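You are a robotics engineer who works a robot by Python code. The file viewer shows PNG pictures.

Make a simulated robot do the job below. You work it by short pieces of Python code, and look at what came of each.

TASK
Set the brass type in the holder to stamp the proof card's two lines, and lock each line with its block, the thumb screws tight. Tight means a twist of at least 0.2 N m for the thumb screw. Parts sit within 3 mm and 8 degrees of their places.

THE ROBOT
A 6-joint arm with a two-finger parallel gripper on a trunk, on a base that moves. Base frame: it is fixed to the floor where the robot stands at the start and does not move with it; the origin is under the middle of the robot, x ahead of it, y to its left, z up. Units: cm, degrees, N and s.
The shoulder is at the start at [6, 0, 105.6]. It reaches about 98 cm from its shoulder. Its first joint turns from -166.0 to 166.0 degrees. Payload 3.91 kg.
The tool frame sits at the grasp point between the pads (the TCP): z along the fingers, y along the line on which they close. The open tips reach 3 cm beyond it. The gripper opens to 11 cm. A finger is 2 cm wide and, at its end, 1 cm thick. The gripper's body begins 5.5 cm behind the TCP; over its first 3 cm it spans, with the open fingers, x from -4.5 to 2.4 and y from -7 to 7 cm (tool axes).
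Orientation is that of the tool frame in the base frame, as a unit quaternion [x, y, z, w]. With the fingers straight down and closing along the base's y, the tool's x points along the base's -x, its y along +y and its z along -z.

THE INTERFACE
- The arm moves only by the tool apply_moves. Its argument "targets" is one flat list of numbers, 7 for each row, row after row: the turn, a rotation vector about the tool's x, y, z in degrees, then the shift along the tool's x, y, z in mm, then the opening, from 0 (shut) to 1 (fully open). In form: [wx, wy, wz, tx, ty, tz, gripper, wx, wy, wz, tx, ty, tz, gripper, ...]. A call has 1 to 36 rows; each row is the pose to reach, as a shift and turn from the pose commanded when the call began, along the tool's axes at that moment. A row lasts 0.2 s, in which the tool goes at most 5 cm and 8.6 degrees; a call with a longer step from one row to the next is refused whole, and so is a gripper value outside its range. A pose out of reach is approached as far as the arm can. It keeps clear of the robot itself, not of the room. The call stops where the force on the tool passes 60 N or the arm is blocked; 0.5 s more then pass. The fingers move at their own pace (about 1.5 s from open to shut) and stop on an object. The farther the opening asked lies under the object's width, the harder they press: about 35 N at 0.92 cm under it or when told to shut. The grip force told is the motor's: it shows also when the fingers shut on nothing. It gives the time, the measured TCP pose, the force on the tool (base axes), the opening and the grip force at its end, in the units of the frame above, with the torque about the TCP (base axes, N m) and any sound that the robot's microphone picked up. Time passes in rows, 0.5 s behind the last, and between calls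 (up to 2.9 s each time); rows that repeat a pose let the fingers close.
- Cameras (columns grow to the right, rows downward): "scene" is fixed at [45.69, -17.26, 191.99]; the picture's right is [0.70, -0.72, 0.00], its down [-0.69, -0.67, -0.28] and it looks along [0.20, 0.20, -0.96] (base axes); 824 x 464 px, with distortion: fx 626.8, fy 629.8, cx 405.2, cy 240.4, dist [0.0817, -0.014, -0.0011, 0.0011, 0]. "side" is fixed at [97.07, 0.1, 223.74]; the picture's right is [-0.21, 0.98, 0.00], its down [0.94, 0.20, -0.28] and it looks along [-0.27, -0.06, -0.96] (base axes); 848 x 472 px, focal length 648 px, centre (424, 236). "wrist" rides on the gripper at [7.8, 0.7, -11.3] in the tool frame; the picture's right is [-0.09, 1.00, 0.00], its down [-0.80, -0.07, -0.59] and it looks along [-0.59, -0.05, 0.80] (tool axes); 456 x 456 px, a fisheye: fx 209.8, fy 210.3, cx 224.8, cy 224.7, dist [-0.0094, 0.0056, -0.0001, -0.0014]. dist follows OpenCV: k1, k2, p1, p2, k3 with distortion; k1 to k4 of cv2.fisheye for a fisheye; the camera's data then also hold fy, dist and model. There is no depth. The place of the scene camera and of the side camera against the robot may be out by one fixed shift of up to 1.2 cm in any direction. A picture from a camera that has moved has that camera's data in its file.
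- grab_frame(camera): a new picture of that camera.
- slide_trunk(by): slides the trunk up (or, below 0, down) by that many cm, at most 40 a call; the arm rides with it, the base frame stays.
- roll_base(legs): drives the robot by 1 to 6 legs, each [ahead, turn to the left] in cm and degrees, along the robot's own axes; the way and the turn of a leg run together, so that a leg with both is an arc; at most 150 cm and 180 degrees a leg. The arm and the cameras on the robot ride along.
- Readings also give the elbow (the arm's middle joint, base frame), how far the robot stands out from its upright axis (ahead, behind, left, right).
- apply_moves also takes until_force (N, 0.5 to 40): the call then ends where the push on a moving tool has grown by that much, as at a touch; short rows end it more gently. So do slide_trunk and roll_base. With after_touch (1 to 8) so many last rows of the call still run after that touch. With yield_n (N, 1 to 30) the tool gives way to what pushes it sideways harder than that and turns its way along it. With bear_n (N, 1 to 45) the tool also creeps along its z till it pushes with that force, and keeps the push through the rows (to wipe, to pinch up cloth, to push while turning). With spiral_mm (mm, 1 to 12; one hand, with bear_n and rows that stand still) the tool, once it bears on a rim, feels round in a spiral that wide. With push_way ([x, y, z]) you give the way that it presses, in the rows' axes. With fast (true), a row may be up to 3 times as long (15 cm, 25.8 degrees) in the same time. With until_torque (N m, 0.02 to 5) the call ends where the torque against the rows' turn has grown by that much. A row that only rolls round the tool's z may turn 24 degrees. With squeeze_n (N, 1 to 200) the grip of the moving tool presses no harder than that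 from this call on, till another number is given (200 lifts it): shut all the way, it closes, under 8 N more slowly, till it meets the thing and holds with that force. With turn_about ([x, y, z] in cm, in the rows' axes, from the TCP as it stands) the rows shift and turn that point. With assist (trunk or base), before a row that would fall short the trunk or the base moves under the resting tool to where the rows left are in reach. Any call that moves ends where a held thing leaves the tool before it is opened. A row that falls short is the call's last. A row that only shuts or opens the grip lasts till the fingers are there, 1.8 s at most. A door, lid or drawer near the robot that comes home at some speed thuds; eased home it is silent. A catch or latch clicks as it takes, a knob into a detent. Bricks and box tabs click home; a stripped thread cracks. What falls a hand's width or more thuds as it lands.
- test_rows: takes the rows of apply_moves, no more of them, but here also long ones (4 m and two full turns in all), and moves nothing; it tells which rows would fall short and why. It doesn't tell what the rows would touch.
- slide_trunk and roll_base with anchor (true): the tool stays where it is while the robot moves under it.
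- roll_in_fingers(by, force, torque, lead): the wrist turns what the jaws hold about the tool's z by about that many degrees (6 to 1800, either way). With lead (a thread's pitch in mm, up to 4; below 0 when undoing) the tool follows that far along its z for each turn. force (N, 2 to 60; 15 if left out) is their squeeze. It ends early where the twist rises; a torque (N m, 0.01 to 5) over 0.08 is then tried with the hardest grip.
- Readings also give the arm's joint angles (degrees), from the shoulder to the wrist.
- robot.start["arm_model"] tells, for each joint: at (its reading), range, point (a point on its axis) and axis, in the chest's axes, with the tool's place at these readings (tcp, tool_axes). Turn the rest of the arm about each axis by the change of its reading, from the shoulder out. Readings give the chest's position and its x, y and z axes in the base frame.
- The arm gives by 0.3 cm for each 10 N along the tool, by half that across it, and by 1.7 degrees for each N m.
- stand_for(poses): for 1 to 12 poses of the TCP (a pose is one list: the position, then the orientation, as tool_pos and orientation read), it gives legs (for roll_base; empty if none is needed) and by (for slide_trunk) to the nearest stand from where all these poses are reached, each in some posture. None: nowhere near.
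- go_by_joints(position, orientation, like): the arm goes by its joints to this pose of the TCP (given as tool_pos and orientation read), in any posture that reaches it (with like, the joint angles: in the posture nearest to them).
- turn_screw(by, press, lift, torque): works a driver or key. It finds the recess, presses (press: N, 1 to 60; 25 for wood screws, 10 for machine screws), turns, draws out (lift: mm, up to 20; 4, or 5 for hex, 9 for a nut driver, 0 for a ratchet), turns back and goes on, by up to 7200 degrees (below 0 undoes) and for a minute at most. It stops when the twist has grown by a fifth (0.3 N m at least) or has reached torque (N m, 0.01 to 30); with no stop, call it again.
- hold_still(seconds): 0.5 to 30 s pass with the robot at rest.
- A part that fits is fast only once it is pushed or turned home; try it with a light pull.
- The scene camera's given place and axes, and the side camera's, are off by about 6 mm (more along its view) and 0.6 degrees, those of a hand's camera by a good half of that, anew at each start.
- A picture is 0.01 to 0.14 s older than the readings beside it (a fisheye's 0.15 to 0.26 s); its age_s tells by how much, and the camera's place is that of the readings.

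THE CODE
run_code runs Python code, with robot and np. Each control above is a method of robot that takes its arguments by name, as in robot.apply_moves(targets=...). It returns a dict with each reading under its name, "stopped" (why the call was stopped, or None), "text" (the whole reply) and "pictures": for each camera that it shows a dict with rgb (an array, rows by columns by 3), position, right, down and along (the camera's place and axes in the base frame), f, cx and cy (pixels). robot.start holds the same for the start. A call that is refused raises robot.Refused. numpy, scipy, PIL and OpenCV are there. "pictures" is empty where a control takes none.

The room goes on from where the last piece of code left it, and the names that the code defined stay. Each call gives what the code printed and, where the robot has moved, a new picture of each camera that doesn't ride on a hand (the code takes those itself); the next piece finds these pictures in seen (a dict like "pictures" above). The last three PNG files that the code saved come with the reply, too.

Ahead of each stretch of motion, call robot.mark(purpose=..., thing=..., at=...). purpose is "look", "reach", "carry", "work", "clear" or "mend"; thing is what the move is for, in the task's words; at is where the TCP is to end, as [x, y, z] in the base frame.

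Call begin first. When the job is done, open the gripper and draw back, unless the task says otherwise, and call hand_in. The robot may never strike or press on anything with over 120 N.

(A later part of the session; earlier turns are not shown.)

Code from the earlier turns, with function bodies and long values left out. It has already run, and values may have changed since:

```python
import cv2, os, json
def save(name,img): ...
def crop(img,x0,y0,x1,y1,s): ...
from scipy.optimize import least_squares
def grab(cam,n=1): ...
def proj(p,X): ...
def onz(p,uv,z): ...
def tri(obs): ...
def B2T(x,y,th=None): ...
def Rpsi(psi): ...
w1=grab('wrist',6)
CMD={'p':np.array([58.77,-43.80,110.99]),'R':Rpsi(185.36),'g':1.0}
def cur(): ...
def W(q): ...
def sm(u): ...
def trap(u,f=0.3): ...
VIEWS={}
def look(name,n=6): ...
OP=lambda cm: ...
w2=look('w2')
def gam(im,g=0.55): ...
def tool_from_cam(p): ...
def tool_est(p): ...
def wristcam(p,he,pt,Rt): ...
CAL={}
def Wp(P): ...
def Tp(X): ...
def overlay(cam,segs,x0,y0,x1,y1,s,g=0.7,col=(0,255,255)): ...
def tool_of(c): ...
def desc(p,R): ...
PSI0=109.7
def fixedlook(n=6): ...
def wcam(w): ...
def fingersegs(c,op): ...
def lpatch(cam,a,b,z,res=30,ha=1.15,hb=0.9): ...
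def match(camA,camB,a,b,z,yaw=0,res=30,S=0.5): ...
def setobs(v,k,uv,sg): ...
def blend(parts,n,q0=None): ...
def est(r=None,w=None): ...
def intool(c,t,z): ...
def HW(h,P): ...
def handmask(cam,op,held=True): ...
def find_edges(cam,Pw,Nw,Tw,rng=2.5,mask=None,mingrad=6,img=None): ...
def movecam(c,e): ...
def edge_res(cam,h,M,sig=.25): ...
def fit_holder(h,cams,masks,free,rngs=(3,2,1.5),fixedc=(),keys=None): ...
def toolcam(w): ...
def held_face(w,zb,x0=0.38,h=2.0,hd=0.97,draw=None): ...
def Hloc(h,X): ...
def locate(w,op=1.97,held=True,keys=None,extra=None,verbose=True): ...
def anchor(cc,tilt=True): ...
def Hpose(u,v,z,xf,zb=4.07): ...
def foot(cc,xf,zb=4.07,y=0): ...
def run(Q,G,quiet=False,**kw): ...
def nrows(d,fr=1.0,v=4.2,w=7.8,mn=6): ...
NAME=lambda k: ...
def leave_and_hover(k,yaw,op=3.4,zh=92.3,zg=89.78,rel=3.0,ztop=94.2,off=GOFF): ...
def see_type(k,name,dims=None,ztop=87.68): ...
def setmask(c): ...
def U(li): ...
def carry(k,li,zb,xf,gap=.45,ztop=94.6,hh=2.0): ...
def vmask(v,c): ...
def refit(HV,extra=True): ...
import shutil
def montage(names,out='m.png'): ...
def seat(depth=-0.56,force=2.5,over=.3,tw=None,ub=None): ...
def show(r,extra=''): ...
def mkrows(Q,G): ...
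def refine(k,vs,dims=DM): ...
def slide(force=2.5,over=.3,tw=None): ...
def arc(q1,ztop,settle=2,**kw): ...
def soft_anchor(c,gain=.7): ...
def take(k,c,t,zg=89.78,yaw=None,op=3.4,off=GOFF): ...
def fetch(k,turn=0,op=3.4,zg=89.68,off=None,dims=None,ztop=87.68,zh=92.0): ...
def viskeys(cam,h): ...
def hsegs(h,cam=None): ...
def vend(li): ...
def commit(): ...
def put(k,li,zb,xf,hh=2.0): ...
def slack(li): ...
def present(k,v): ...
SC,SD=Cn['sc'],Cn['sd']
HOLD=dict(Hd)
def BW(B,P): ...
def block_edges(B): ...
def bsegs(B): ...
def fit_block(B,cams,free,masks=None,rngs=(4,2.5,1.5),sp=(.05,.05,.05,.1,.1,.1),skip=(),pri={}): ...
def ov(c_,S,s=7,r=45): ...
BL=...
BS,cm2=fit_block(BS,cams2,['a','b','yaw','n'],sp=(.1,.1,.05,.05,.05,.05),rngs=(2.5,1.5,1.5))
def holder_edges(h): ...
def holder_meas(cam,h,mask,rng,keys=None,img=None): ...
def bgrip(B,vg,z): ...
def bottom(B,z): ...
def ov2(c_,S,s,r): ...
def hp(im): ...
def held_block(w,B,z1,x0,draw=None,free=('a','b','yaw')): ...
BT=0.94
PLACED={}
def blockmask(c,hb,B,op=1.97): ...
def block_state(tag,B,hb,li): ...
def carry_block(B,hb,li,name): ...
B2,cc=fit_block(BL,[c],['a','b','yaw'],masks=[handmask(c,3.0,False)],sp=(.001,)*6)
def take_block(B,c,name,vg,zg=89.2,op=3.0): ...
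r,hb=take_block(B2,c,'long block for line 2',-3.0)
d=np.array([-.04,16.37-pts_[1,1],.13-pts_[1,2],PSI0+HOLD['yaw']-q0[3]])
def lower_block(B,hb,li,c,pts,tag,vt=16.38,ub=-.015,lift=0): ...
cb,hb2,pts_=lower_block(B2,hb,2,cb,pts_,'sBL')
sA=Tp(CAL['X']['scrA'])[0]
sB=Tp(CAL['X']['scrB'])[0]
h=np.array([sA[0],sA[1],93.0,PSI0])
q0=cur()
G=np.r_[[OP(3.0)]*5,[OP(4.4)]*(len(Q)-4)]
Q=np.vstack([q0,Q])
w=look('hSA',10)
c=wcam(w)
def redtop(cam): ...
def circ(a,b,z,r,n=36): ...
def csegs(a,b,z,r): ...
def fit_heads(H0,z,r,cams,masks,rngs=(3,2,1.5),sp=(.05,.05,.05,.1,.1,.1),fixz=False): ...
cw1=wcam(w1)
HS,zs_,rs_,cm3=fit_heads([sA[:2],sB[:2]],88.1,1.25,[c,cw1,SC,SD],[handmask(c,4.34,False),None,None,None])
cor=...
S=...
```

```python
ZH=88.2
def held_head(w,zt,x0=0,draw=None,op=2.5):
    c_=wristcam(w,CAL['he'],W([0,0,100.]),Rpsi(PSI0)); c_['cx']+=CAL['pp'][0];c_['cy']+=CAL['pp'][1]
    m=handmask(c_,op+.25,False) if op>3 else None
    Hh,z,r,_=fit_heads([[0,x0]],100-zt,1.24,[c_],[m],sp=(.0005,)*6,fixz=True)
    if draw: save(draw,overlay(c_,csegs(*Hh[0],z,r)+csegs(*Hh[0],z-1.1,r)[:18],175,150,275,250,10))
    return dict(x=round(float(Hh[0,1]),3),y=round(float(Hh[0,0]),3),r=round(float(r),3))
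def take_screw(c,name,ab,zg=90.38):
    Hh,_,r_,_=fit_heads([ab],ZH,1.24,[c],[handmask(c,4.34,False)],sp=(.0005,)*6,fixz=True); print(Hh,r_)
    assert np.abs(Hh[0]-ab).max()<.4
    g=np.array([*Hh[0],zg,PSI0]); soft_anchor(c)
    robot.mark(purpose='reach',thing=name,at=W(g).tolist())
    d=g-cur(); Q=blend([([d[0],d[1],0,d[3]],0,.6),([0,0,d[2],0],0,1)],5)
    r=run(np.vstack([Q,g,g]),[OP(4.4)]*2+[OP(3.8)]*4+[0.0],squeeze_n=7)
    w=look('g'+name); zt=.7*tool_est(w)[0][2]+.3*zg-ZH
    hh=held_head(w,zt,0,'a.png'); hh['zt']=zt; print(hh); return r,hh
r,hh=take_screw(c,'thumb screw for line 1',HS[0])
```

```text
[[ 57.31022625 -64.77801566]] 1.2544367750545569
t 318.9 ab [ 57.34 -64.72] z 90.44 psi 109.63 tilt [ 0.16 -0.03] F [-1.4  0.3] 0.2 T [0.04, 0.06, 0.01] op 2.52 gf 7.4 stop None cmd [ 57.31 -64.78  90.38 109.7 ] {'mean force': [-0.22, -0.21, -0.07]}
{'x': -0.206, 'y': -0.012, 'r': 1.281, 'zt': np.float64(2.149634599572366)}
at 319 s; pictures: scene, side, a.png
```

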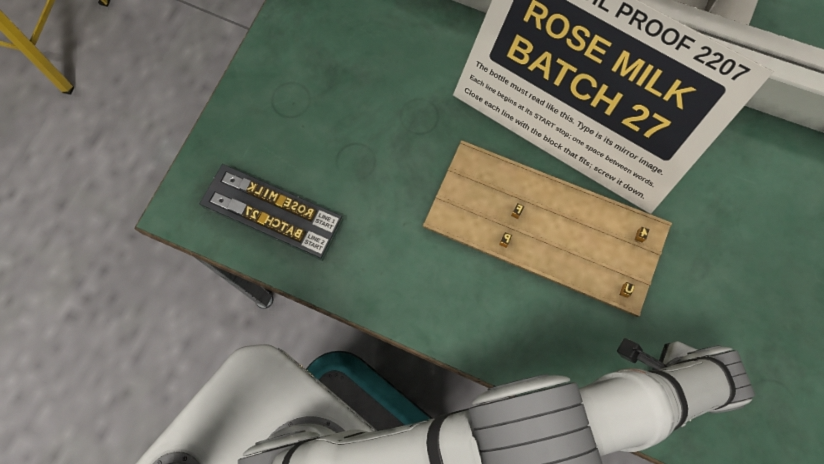

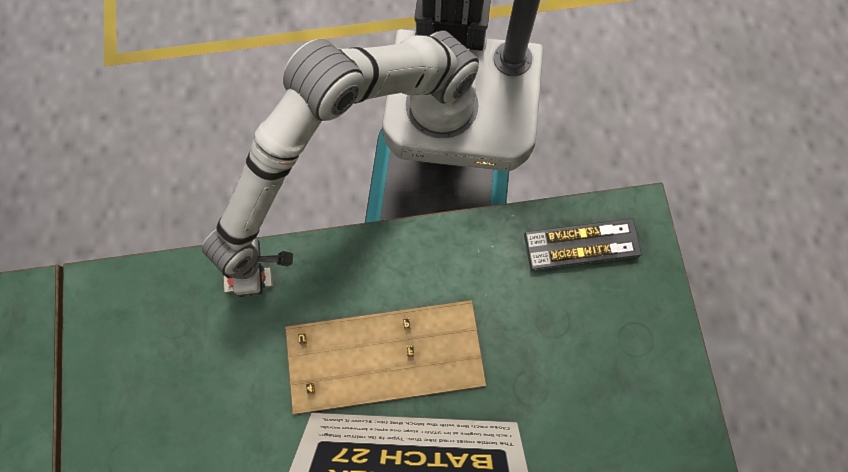

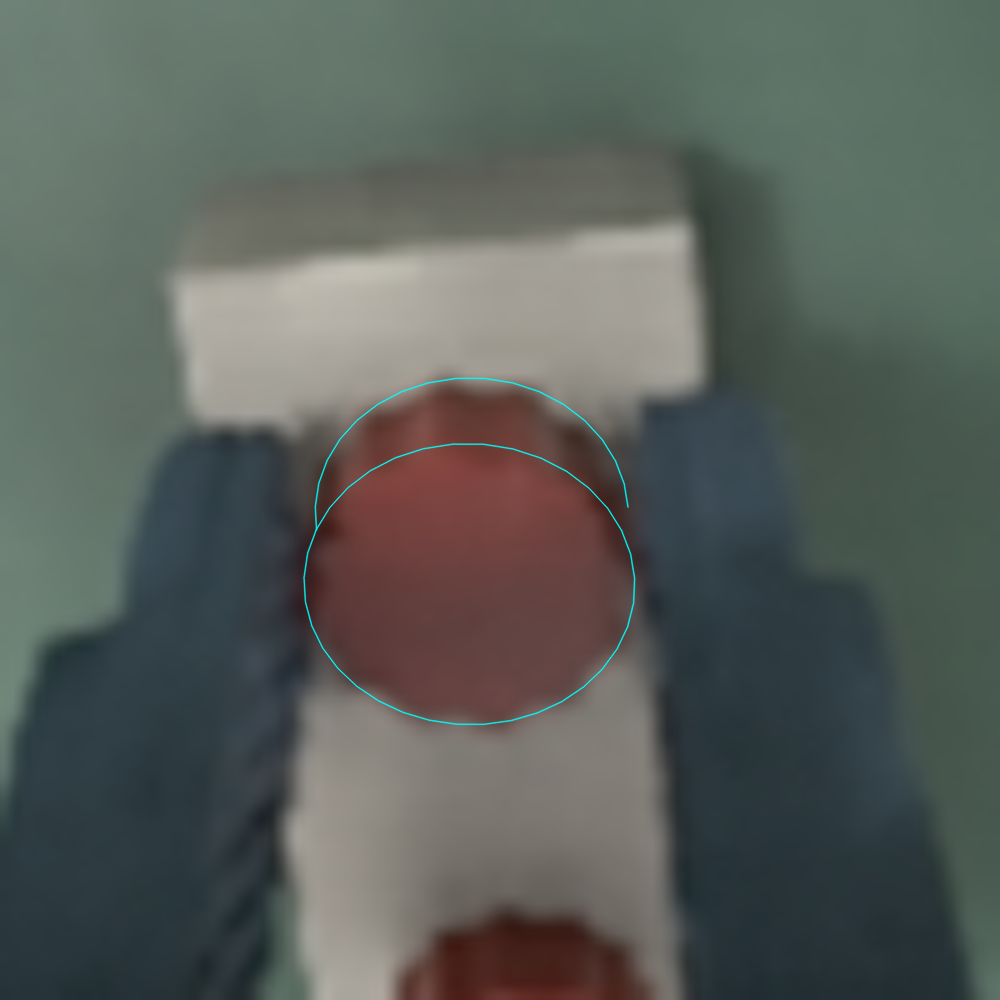

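```python
wg=VIEWS['gthumb screw for line 1']; cg=wcam(wg); ch_=wcam(VIEWS['hSA'])
def rack(c_,z=86.95,op=4.4):
    m=handmask(c_,op,False); out={}
    for nm_,A,B_,N,ax in(('end',(55.7,-62.65),(58.9,-62.58),(0,-1,0),1),('near',(55.25,-62.9),(55.27,-64),(1,0,0),0),('far',(59.3,-62.9),(59.32,-64),(-1,0,0),0)):
        t=np.linspace(0,1,12)[:,None]; P=np.c_[np.array(A)+t*(np.array(B_)-np.array(A)),np.full(12,z)]; Pw=Wp(P);Nw=Wp(P+N)-Pw
        uv,n,ok=find_edges(c_,Pw,Nw,np.cross(Nw,[0,0,1.]),4,m); out[nm_]=round(float(np.median(Tp(onz(c_,uv[ok],z))[:,ax])),3)
    return out
for z in(86.95,87.2): print(z,rack(ch_,z),rack(cg,z,2.5))
for z in(88.2,88.45):
    print(z,[np.r_[fit_heads([HS[0]],z,1.25,[c_],[None],sp=(.0005,)*6,fixz=True)[0][0]].round(3) for c_ in(ch_,cg,cw1,SC,SD)])
print(desc(*tool_of(ch_)),desc(*tool_of(cg)),desc(*tool_from_cam(wg)))
```

```text
86.95 {'end': -62.481, 'near': 55.26, 'far': 59.285} {'end': -62.534, 'near': 55.143, 'far': 59.24}
87.2 {'end': -62.394, 'near': 55.308, 'far': 59.273} {'end': -62.43, 'near': 55.197, 'far': 59.225}
88.2 [array([ 57.31 , -64.778]), array([ 57.289, -64.87 ]), array([ 57.185, -65.128]), array([ 57.257, -64.773]), array([ 57.281, -64.772])]
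88.45 [array([ 57.327, -64.649]), array([ 57.308, -64.714]), array([ 57.008, -65.076]), array([ 57.207, -64.695]), array([ 57.344, -64.713])]
[ 57.35473237 -64.71207106  92.78896865 109.6605217    0.09322227   0.14680051] [ 57.29737525 -64.6723698   90.33662086 109.62219154   0.07399278   0.01135642] [ 57.25444596 -64.62774436  90.23324171 109.6134417   -0.01171834   0.05055532]
at 319 s; pictures: none, as the robot has not moved
```

```python
hh['x']=-.17; hh['y']=-.01
PS_HI=PSI0+33; PS_LO=PSI0-30
def screw_pose(li,hh,z,psi,u=None,v=None):
    u=U(li)+PLACED[li]['du']*.5 if u is None else u; v=(PLACED[li]['v']+HOLD['hv'])/2 if v is None else v
    X=HW(HOLD,[u,v,0])[0]-Rpsi(psi)@[hh['x'],hh['y'],0]; return np.r_[B2T(*X[:2]),z,psi]
def carry_screw(li,hh,name,zh=93.4):
    q1=screw_pose(li,hh,zh,PS_HI); q0=cur(); d=q1-q0; ztop=96.3
    nt=int(np.ceil(np.hypot(d[0],d[1])/4.6/.75)); lead=5; n=lead+nt+3; k=np.arange(1,n+1); s=trap((k-lead)/nt,.25)
    Q=np.tile(q0,(n,1)); Q[:,[0,1,3]]+=s[:,None]*d[[0,1,3]]; Q[:,0]+=1.5*np.sin(np.pi*s)**2
    Q[:,2]+=sm(k/9)*(ztop-q0[2])+sm((k-(n-5))/5)*(zh-ztop); Q[-1]=q1+(Q[-2]-q1)*.25; Q=np.vstack([Q,q1,q1])
    robot.mark(purpose='carry',thing=name,at=W(screw_pose(li,hh,91.8,PS_HI)).tolist())
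    print(len(Q),(Q[:7,2]-q0[2]).round(2)); return run(Q,0.0,squeeze_n=15)
def endmask(c):
    m=setmask(c); k=np.zeros_like(m)
    for li in PLACED:
        P=[[U(li)+u,v,z] for u in(-1.1,1.1) for v in(12.5,18.3) for z in(0,.3)]+[[U(li)+u,v,1.35] for u in(-1.1,1.1) for v in(11.2,14.5)]
        cv2.fillConvexPoly(k,cv2.convexHull(proj(c,HW(HOLD,P)).astype(np.int32)),1)
    p,R=tool_of(c); an=np.arange(12)*np.pi/6
    P=np.array([[1.5*np.cos(t),1.4*np.sin(t),z] for t in an for z in(1.6,3.6)])@R.T+p; cv2.fillConvexPoly(k,cv2.convexHull(proj(c,P).astype(np.int32)),1)
    return m|cv2.dilate(k,np.ones((3,3),np.uint8))
def screw_state(tag,li,hh,op=2.52):
    w=look(tag,8); c=locate(w,op=op,held=False,extra=endmask); h2=held_head(w,hh['zt'],hh['x']); p,R=tool_of(c)
    ax=Hloc(HOLD,np.array([[hh['x'],hh['y'],hh['zt']+2.9],[0,0,3]])@R.T+p)
    print('  head in tool',h2,'\n  screw tip du %.3f dv %.3f | TCP axis du %.3f dv %.3f tips z %.2f'%(ax[0,0]-U(li),ax[0,1]-HOLD['hv'],ax[1,0]-U(li),ax[1,1]-HOLD['hv'],ax[1,2]))
    S=hsegs(HOLD)[:0]
    for l in PLACED:
        G=dict(BS if l==1 else BL); t=Tp(HW(HOLD,[U(l)+PLACED[l]['du'],PLACED[l]['v'],BT-HOLD['dep']]))[0]; G.update(a=t[0],b=t[1],z1=t[2],yaw=0); S+=bsegs(G)
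    E=holder_edges(HOLD)
    for k in('outN0','outF0','outE0'): Pw=HW(HOLD,E[k][0]); S.append((Pw[0],Pw[-1]))
    save('a.png',overlay(c,S,125,115,305,255,7)); return c,h2,ax
r=carry_screw(1,hh,'thumb screw for line 1')
cs1,h2,ax=screw_state('pS1',1,hh)
```

```text
33 [0.2  0.75 1.53 2.47 3.45 4.39 5.17]
t 325.6 ab [60.54 14.16] z 93.43 psi 142.80 tilt [-0.09  0.07] F [-0.9 -0.6] 0.6 T [-0.01, 0.0, -0.01] op 2.49 gf 12.4 stop None cmd [ 60.68  14.13  93.4  142.7 ] 
  vis [ 60.582  14.102  93.517 142.707  -0.137   0.045] corr [ 0.01 -0.12  0.07 -0.04 -0.02 -0.09] n 52 rms 0.60
  head in tool {'x': -0.222, 'y': -0.009, 'r': 1.267} 
  screw tip du -0.128 dv -0.019 | TCP axis du -0.208 dv 0.128 tips z 2.98
at 326 s; pictures: scene, side, a.png
```

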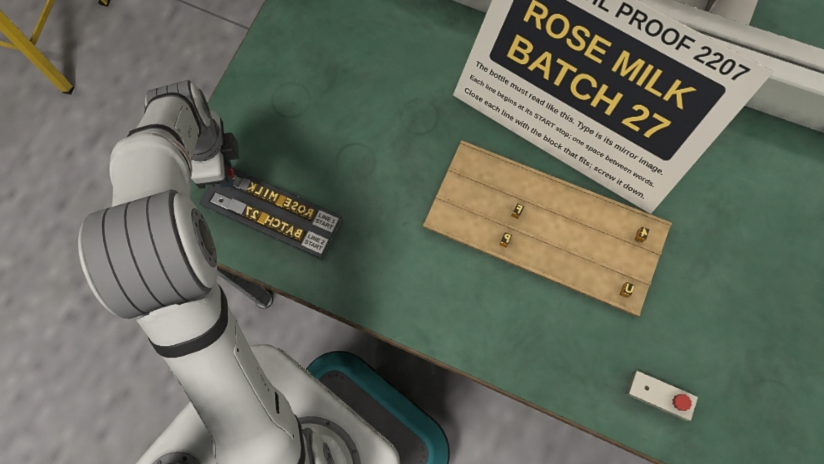

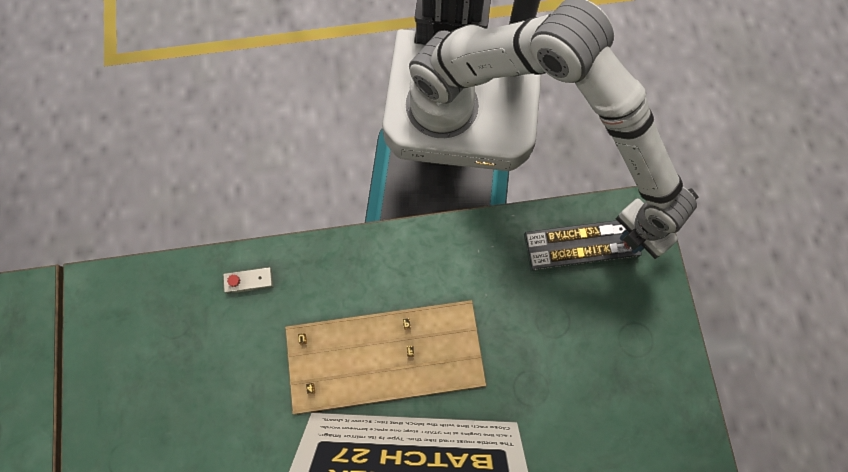

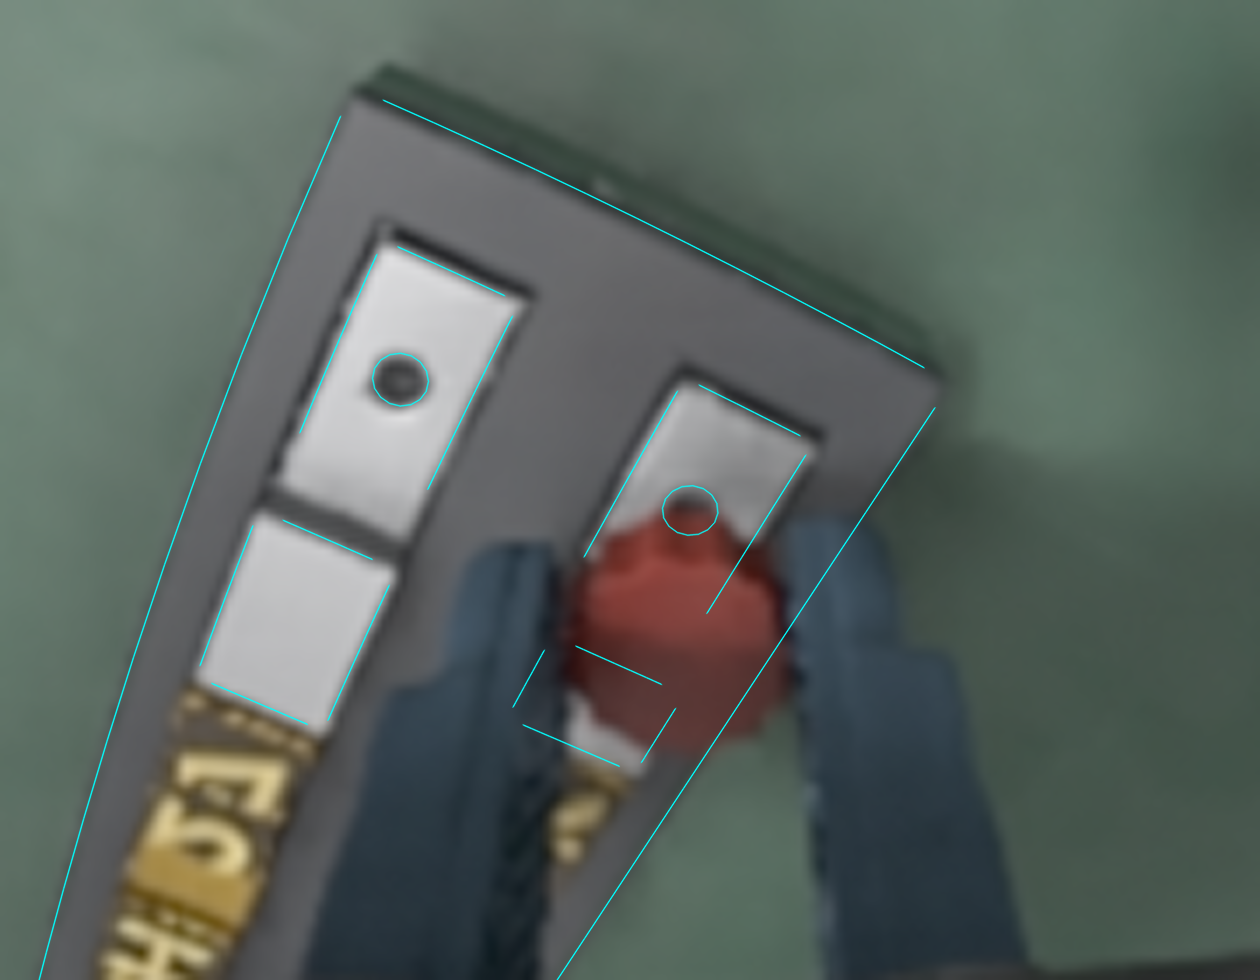

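```python
import inspect
print(cur(), CMD.keys())
print(hh, cs1 if not isinstance(cs1,dict) else {k:(v if k!='rgb' else None) for k,v in cs1.items()})
print(h2, ax)
print(CMD['r']['text'])
```

```text
[ 60.67805265  14.12797183  93.4        142.7       ] dict_keys(['p', 'R', 'g', 'r'])
{'x': -0.17, 'y': -0.01, 'r': 1.281, 'zt': np.float64(2.149634599572366)} {'f': 209.8, 'fy': 210.3, 'cx': np.float64(225.02584463144396), 'cy': np.float64(224.887314499903), 'dist': array([-0.0094,  0.0056, -0.0001, -0.0014]), 'model': 'fisheye', 'position': array([ 46.29169089,  39.59430613, 105.1303086 ]), 'right': array([ 0.67226359,  0.74027943, -0.00693084]), 'down': array([ 0.59918707, -0.5385886 ,  0.59236574]), 'along': array([ 0.4347833 , -0.40237879, -0.80563937]), 'avg': array([[[0.375, 0.375, 0.375],
        [0.25 , 0.25 , 0.375],
        [0.125, 0.125, 0.25 ],
        ...,
        [0.375, 0.125, 0.5  ],
        [0.125, 0.375, 0.125],
        [0.125, 0.125, 0.   ]],

       [[0.125, 0.125, 0.125],
        [0.125, 0.125, 0.25 ],
        [0.   , 0.   , 0.   ],
        ...,
        [0.25 , 0.375, 0.5  ],
        [0.125, 0.25 , 0.125],
        [0.125, 0.25 , 0.125]],

       [[0.25 , 0.125, 0.25 ],
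        [0.375, 0.5  , 0.625],
        [0.125, 0.125, 0.125],
        ...,
        [0.   , 0.   , 0.125],
        [0.5  , 0.375, 0.375],
        [0.625, 0.5  , 0.375]],

       ...,

       [[0.25 , 0.25 , 0.25 ],
        [0.875, 0.625, 0.625],
        [0.25 , 0.125, 0.125],
        ...,
        [0.375, 0.375, 0.25 ],
        [0.375, 0.25 , 0.25 ],
        [0.5  , 0.25 , 0.25 ]],

       [[0.125, 0.25 , 0.625],
        [0.5  , 0.375, 0.5  ],
        [0.375, 0.25 , 0.25 ],
        ...,
        [0.375, 0.125, 0.25 ],
        [0.375, 0.375, 0.375],
        [0.5  , 0.75 , 0.75 ]],

       [[0.   , 0.375, 0.25 ],
        [0.125, 0.5  , 0.625],
        [0.25 , 0.375, 0.625],
        ...,
        [0.125, 0.125, 0.   ],
        [0.25 , 0.   , 0.125],
        [0.375, 0.375, 0.625]]], shape=(456, 456, 3), dtype=float32), 'rgb': None}
{'x': -0.222, 'y': -0.009, 'r': 1.267} [[ 1.97809533 16.38447733  0.92512441]
 [ 1.89877252 16.53088936  2.97506914]]
time: 325.6
tool_pos: [52.22, 33.74, 93.43]
orientation: [0.319, 0.948, 0.0, -0.001]
force: [-0.6, -0.9, 0.6]
ft_torque: [-0.01, 0.0, -0.01]
opening: 2.49
grip_force: 12.4
joint angles: [-57.1, 30.2, 0.0, 106.6, 0.2, 43.3, 99.6]
elbow: [39.45, 8.99, 138.73]
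joints allow a turn about the tool's z of: [70.0, -270.0]
trunk travel left (down, up): [-48.2, 12.8]
robot x, y, heading: [22.71, -12.21, 5.4]
stands out: [39.7, 26.0, 51.6, 26.3]
chest position: [22.61, -12.36, 105.63]
chest axes: [[0.9956, 0.0938, -0.0001], [-0.0938, 0.9956, -0.0002], [0.0001, 0.0002, 1.0]]
at 326 s; pictures: none, as the robot has not moved
```

```python
w=look('s1b',8)
save('a.png',crop(w['rgb'],100,60,360,300,4) if 'rgb' in w and w['rgb'] is not None else w['avg'])
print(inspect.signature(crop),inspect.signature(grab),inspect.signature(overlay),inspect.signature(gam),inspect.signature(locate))
sc=grab('scene',8); sd=grab('side',8)
save('b.png',sc['rgb']); save('c.png',sd['rgb'])
print(PLACED,HOLD,BS,BL,BT)
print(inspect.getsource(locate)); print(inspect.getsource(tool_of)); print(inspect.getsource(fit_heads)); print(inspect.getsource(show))
```

```text
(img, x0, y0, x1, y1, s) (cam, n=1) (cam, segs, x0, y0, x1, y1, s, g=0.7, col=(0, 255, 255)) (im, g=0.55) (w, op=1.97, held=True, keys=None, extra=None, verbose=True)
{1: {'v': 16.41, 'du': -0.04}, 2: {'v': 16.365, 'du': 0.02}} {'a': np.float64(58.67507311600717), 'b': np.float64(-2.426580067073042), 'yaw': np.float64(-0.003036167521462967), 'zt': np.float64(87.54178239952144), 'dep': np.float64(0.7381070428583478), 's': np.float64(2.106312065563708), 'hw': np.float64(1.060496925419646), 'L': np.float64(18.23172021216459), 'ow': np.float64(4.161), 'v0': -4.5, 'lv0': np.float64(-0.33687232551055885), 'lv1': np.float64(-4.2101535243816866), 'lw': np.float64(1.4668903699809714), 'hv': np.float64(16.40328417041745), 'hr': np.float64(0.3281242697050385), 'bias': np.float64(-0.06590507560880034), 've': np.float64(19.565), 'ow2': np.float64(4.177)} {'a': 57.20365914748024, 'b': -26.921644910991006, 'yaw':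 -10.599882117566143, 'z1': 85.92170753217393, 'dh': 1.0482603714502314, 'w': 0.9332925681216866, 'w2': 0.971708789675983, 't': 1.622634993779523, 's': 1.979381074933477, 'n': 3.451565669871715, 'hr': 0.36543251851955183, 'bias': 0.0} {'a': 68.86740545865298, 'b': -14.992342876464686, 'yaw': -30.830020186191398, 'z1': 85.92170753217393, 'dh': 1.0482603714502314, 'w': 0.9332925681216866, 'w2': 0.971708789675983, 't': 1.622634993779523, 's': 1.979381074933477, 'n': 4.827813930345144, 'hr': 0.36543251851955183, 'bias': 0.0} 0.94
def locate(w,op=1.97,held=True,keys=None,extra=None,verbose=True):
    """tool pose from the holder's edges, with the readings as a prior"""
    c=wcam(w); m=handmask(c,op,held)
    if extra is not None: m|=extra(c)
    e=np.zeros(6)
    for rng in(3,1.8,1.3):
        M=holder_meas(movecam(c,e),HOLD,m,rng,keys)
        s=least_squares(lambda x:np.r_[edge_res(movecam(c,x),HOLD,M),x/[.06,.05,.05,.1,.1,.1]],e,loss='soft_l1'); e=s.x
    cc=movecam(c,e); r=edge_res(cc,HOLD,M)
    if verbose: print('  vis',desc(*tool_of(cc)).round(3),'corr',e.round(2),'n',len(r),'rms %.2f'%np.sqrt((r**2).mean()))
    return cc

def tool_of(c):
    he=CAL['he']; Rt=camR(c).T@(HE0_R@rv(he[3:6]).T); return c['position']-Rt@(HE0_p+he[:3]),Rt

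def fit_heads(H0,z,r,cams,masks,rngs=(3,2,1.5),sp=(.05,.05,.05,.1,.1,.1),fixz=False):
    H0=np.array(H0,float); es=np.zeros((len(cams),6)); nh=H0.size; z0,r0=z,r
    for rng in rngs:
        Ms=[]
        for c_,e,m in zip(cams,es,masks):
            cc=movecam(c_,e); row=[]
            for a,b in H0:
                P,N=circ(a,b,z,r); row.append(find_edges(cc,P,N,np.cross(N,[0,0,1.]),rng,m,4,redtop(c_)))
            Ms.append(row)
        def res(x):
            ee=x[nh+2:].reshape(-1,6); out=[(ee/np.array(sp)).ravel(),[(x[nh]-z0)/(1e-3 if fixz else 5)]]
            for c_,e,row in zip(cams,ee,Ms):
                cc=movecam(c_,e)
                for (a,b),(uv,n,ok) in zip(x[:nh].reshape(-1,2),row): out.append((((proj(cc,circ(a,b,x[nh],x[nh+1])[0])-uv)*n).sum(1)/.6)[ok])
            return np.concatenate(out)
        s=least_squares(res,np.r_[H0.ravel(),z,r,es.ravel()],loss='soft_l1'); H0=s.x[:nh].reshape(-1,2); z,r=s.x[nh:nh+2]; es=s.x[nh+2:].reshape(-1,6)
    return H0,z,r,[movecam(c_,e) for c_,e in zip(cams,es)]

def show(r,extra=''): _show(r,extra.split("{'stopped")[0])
at 326 s; pictures: a.png, b.png, c.png
```

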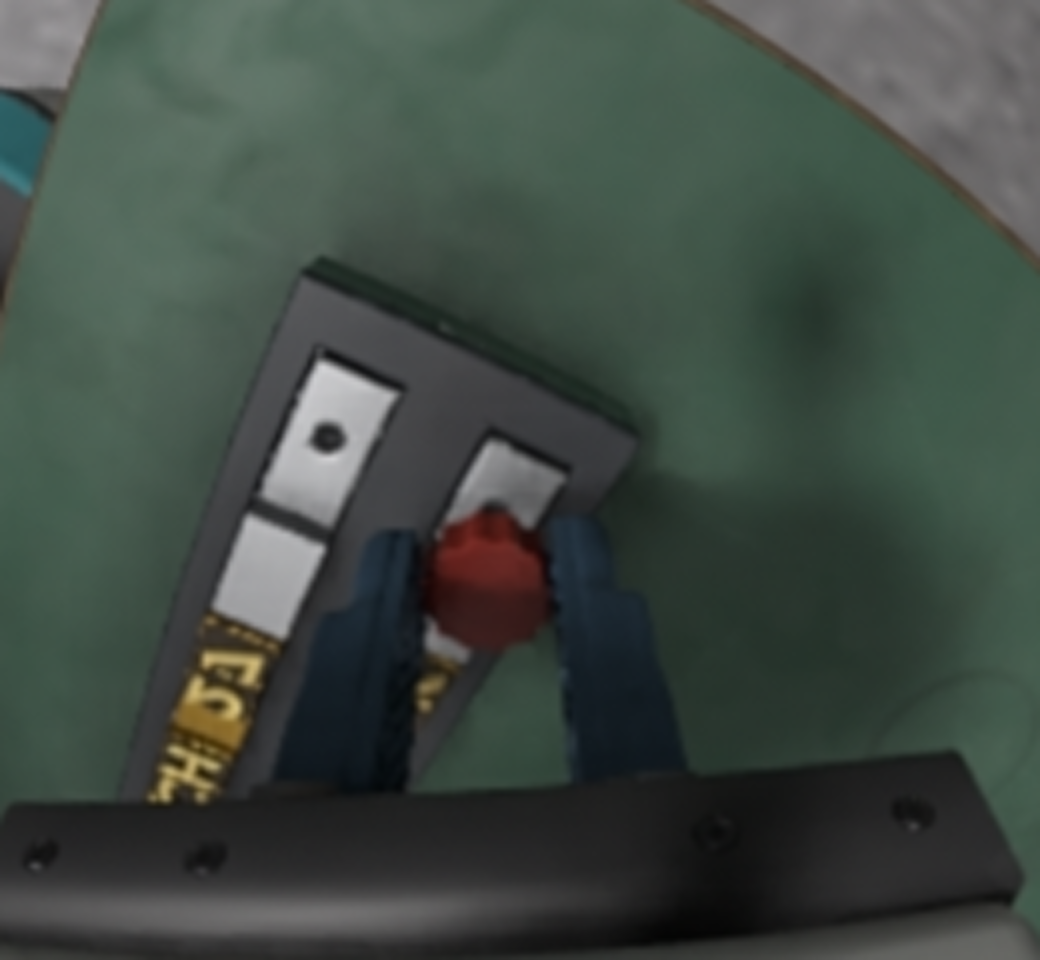

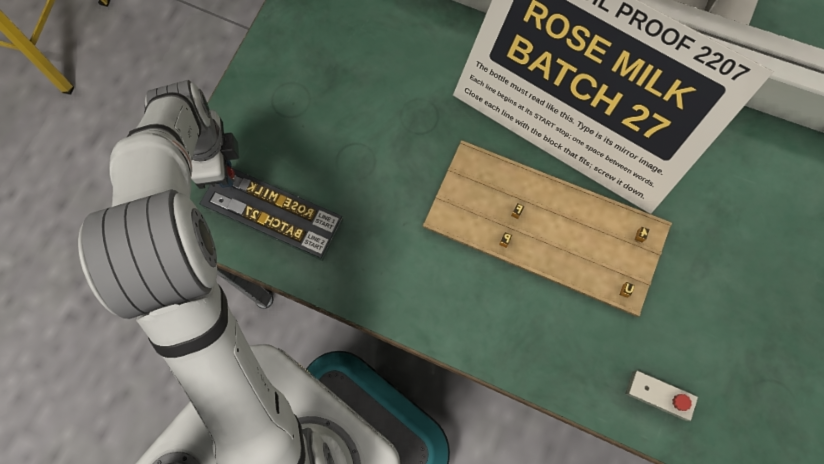

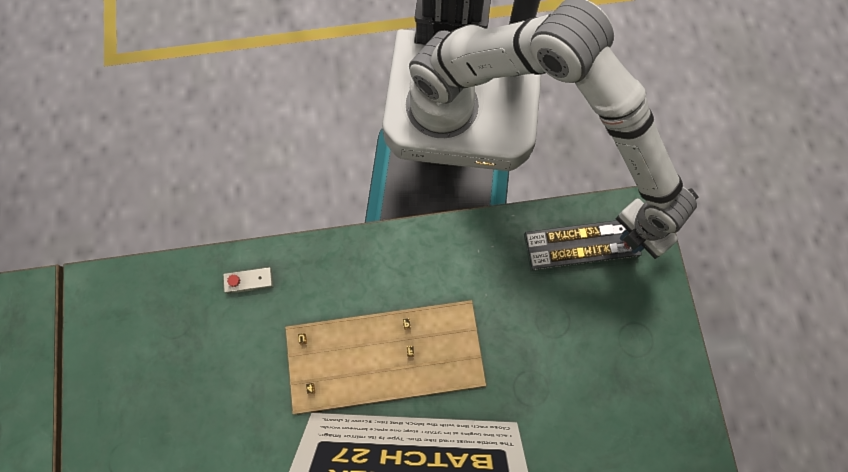

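```python
hh['x']=-0.2
cs1,h2,ax=screw_state('s1c',1,hh)
anchor(cs1,tilt=False)
g=screw_pose(1,hh,91.05,PS_HI); q0=cur(); print(q0,g)
d=g-q0
robot.mark(purpose='carry',thing='thumb screw for line 1',at=W(screw_pose(1,hh,91.6,PS_HI)).tolist())
zs=[q0[2]-.08,q0[2]-.25]+list(np.arange(q0[2]-.5,91.04,-.25))
Q=np.array([[*(q0[:2]+d[:2]*min(1,(i+1)/1.5)),z,PS_HI] for i,z in enumerate(zs)])
print(Q.round(2))
r=run(Q,0.0,until_force=3)
cs1,h2,ax=screw_state('s1d',1,hh)
```

```text
vis [ 60.579  14.093  93.494 142.731  -0.135   0.05 ] corr [ 0.01 -0.13  0.05 -0.04 -0.03 -0.06] n 52 rms 0.53
  head in tool {'x': -0.225, 'y': -0.009, 'r': 1.267} 
  screw tip du -0.114 dv -0.053 | TCP axis du -0.210 dv 0.119 tips z 2.95
[ 60.57939884  14.09258359  93.49397079 142.73052957] [ 60.66171348  14.15313194  91.05       142.7       ]
[[ 60.63  14.13  93.41 142.7 ]
 [ 60.66  14.15  93.24 142.7 ]
 [ 60.66  14.15  92.99 142.7 ]
 [ 60.66  14.15  92.74 142.7 ]
 [ 60.66  14.15  92.49 142.7 ]
 [ 60.66  14.15  92.24 142.7 ]
 [ 60.66  14.15  91.99 142.7 ]
 [ 60.66  14.15  91.74 142.7 ]
 [ 60.66  14.15  91.49 142.7 ]
 [ 60.66  14.15  91.24 142.7 ]]
t 327.4 ab [60.75 14.31] z 92.44 psi 142.80 tilt [-0.09  0.07] F [-0.5 -0.8] 0.2 T [-0.03, 0.01, -0.02] op 2.49 gf 13.3 stop stopped in row 7: the force on the tool changed by as much as was aske cmd [ 60.75  14.31  92.44 142.8 ] 
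  vis [ 60.731  14.176  92.499 142.72   -0.109   0.044] corr [ 0.01 -0.15  0.03 -0.03 -0.03 -0.03] n 49 rms 0.57
  head in tool {'x': -0.222, 'y': -0.024, 'r': 1.28} 
  screw tip du 0.040 dv 0.030 | TCP axis du -0.057 dv 0.202 tips z 1.96
at 327 s; pictures: scene, side, a.png
```

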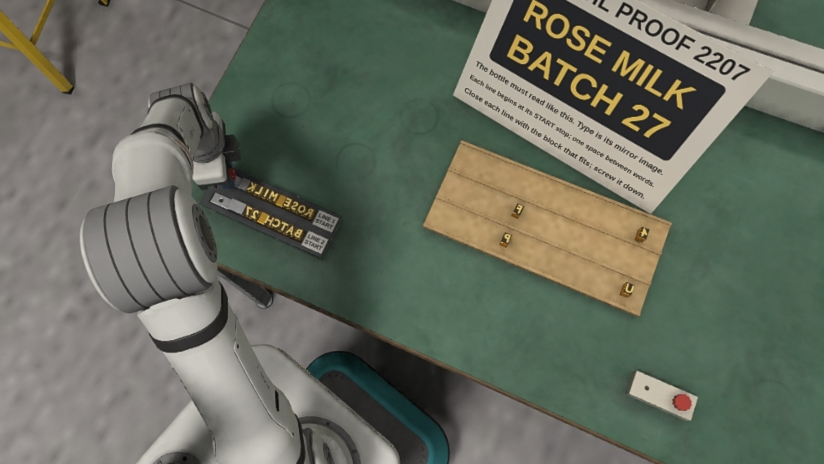

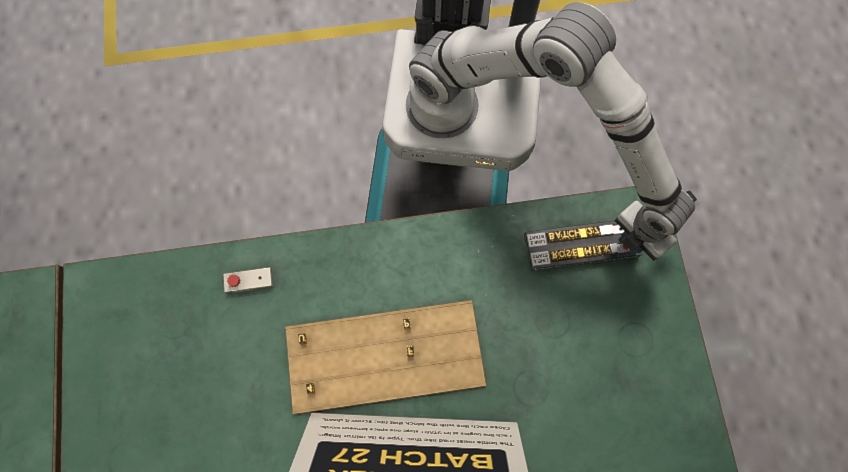

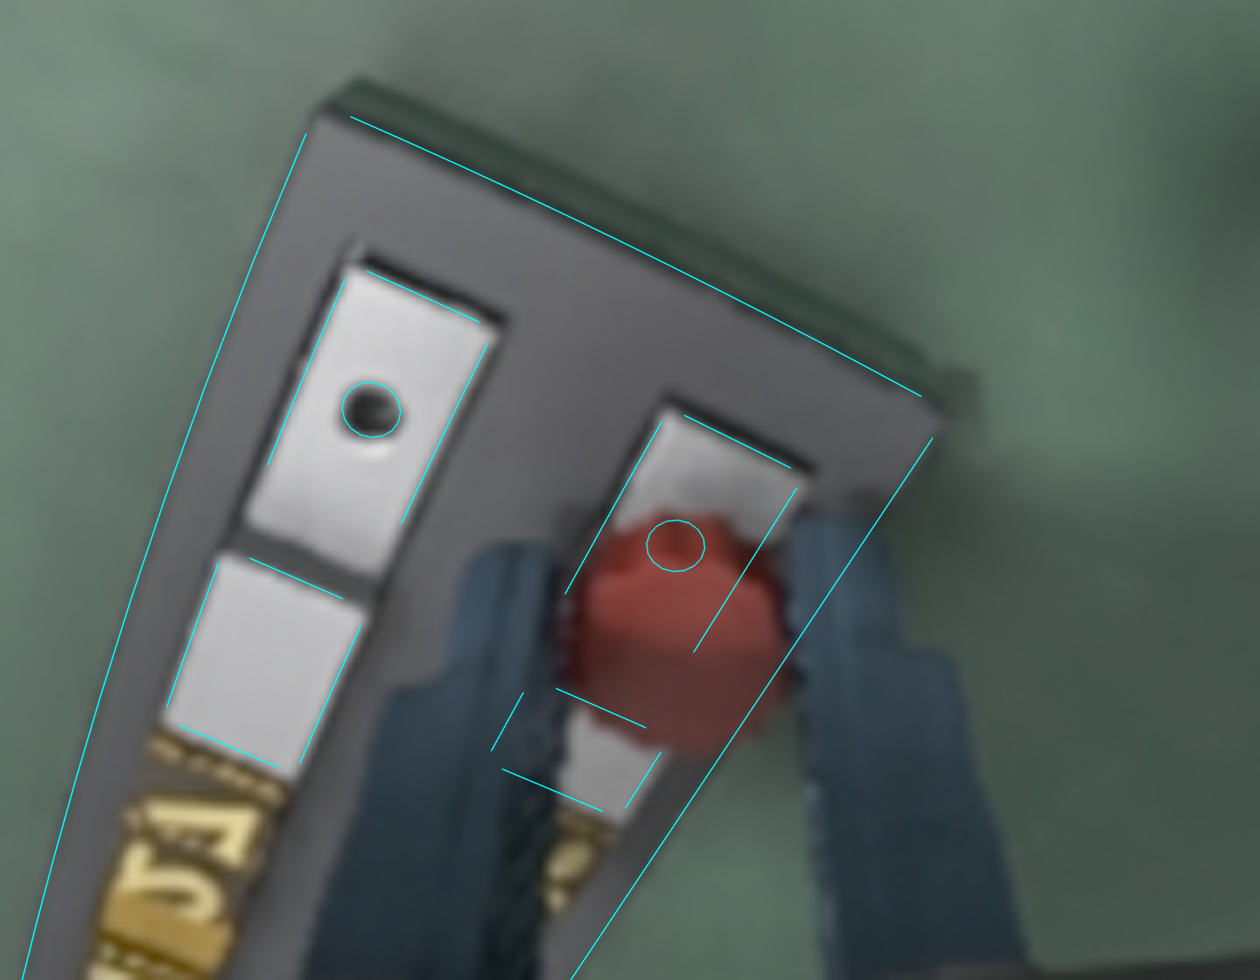

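```python
print(r['text'])
sc=grab('scene',24); sd=grab('side',24)
print(sc.keys())
A=sc['avg'] if 'avg' in sc else sc['rgb']; B=sd['avg'] if 'avg' in sd else sd['rgb']
save('b.png',gam(crop(np.clip(A,0,255).astype(np.uint8),205,150,275,215,14),.7)); save('c.png',gam(crop(np.clip(B,0,255).astype(np.uint8),595,215,665,275,14),.7))
print(list(VIEWS)[-25:])
```

```text
time: 327.4
tool_pos: [52.37, 33.95, 92.44]
orientation: [0.319, 0.948, 0.0, -0.001]
force: [-0.2, -0.9, 0.2]
ft_torque: [-0.03, 0.01, -0.02]
opening: 2.49
grip_force: 13.3
joint angles: [-57.1, 31.2, 0.0, 106.7, 0.2, 42.2, 99.5]
elbow: [39.71, 9.53, 137.75]
joints allow a turn about the tool's z of: [70.0, -270.0]
trunk travel left (down, up): [-48.1, 12.9]
robot x, y, heading: [22.71, -12.21, 5.4]
stands out: [39.8, 26.0, 51.6, 26.3]
chest position: [22.6, -12.38, 105.63]
chest axes: [[0.9956, 0.0938, -0.0001], [-0.0938, 0.9956, 0.0], [0.0001, 0.0, 1.0]]
stopped in row 7: the force on the tool changed by as much as was asked; the commanded pose now lies on the row's line, as far along as the tool got
dict_keys(['position', 'right', 'down', 'along', 'f', 'cx', 'cy', 'fy', 'dist', 'model', 'age_s', 'rgb', 'avg', '_r'])
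['psp2', 'ssp2', 'h2', 'g2', 'p2', 's2', 'h7', 'g7', 'p7', 's7', 'hBS', 'gshort block for line 1', 'pshort block for line 1', 'sBS', 'hBL', 'glong block for line 2', 'plong block for line 2', 'qBL', 'sBL', 'hSA', 'gthumb screw for line 1', 'pS1', 's1b', 's1c', 's1d']
at 327 s; pictures: b.png, c.png
```

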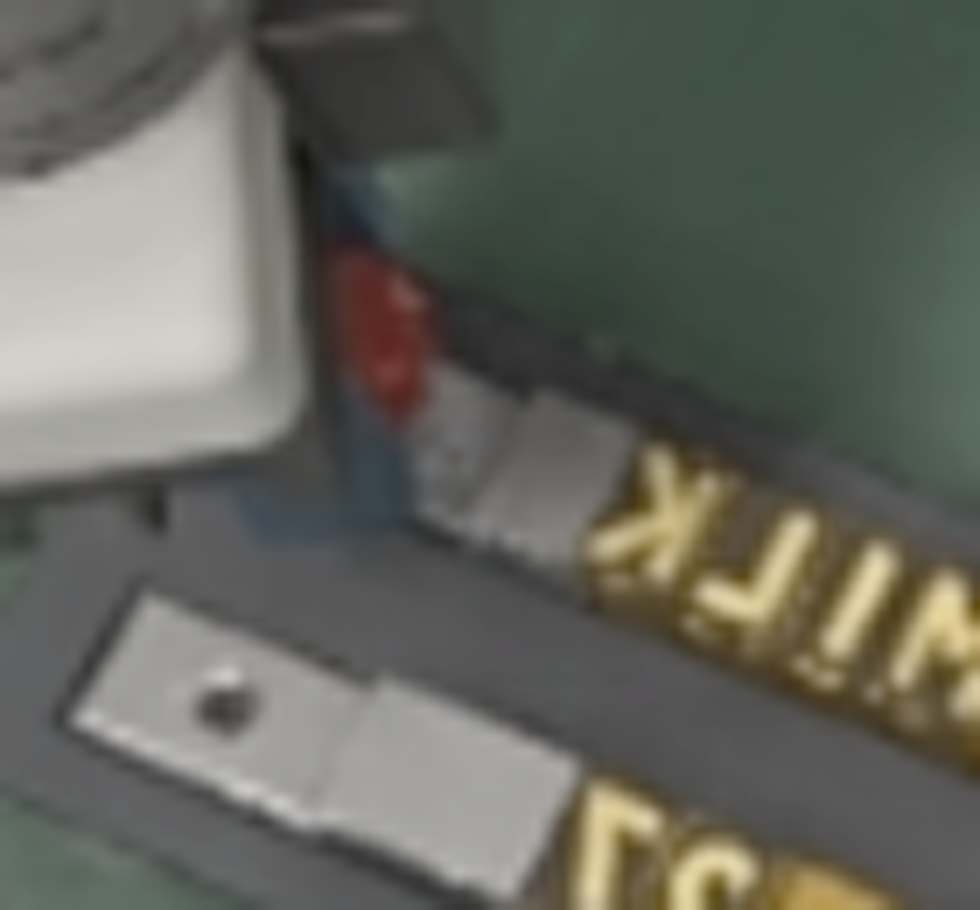

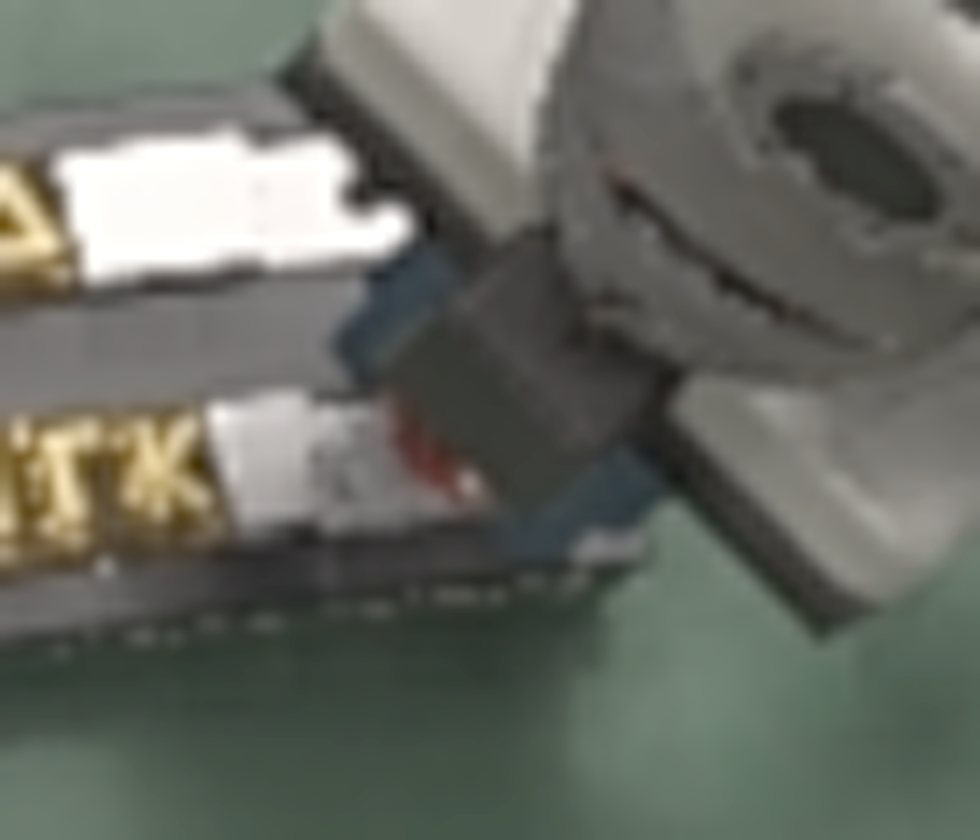

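```python
r=run([cur()]*3,0.0,bear_n=8,spiral_mm=2.5)
print(r['text'])
cs1,h2,ax=screw_state('s1e',1,hh)
```

```text
t 331.1 ab [60.67 14.06] z 91.33 psi 142.80 tilt [-0.02  0.16] F [ 0.1 -0.3] 0.5 T [0.01, 0.03, -0.04] op 2.49 gf 13.0 stop stopped in row 3: it sank and bears again, or is held from two sides;  cmd [ 60.67  14.06  91.33 142.8 ] {'mean force': [-0.05, -1.14, 5.19], 'the tool went since the first touch': [0.01, -0.11, -1.1], 'stopped in row 3': 'it sank and bears again, or is held from two sides; the commanded pose is now the measured one'}
time: 331.1
tool_pos: [52.38, 33.69, 91.33]
orientation: [0.319, 0.948, 0.001, -0.001]
force: [0.2, -0.3, 0.5]
mean force: [-0.05, -1.14, 5.19]
ft_torque: [0.01, 0.03, -0.04]
opening: 2.49
grip_force: 13.0
joint angles: [-57.0, 32.2, 0.0, 107.3, 0.1, 40.5, 99.6]
elbow: [40.25, 10.07, 137.53]
joints allow a turn about the tool's z of: [70.0, -270.0]
the tool went since the first touch: [0.01, -0.11, -1.1]
trunk travel left (down, up): [-48.1, 12.9]
robot x, y, heading: [22.71, -12.21, 5.4]
stands out: [39.7, 26.0, 51.5, 26.3]
chest position: [22.6, -12.38, 105.62]
chest axes: [[0.9956, 0.0937, 0.0], [-0.0937, 0.9956, 0.0], [0.0, 0.0, 1.0]]
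stopped in row 3: it sank and bears again, or is held from two sides; the commanded pose is now the measured one
  vis [ 60.701  14.016  91.305 142.677   0.012   0.132] corr [ 0.09 -0.05  0.02 -0.03 -0.04 -0.07] n 46 rms 0.56
  head in tool {'x': -0.242, 'y': -0.024, 'r': 1.281} 
  screw tip du 0.020 dv -0.122 | TCP axis du -0.081 dv 0.047 tips z 0.76
at 331 s; pictures: scene, side, a.png
```

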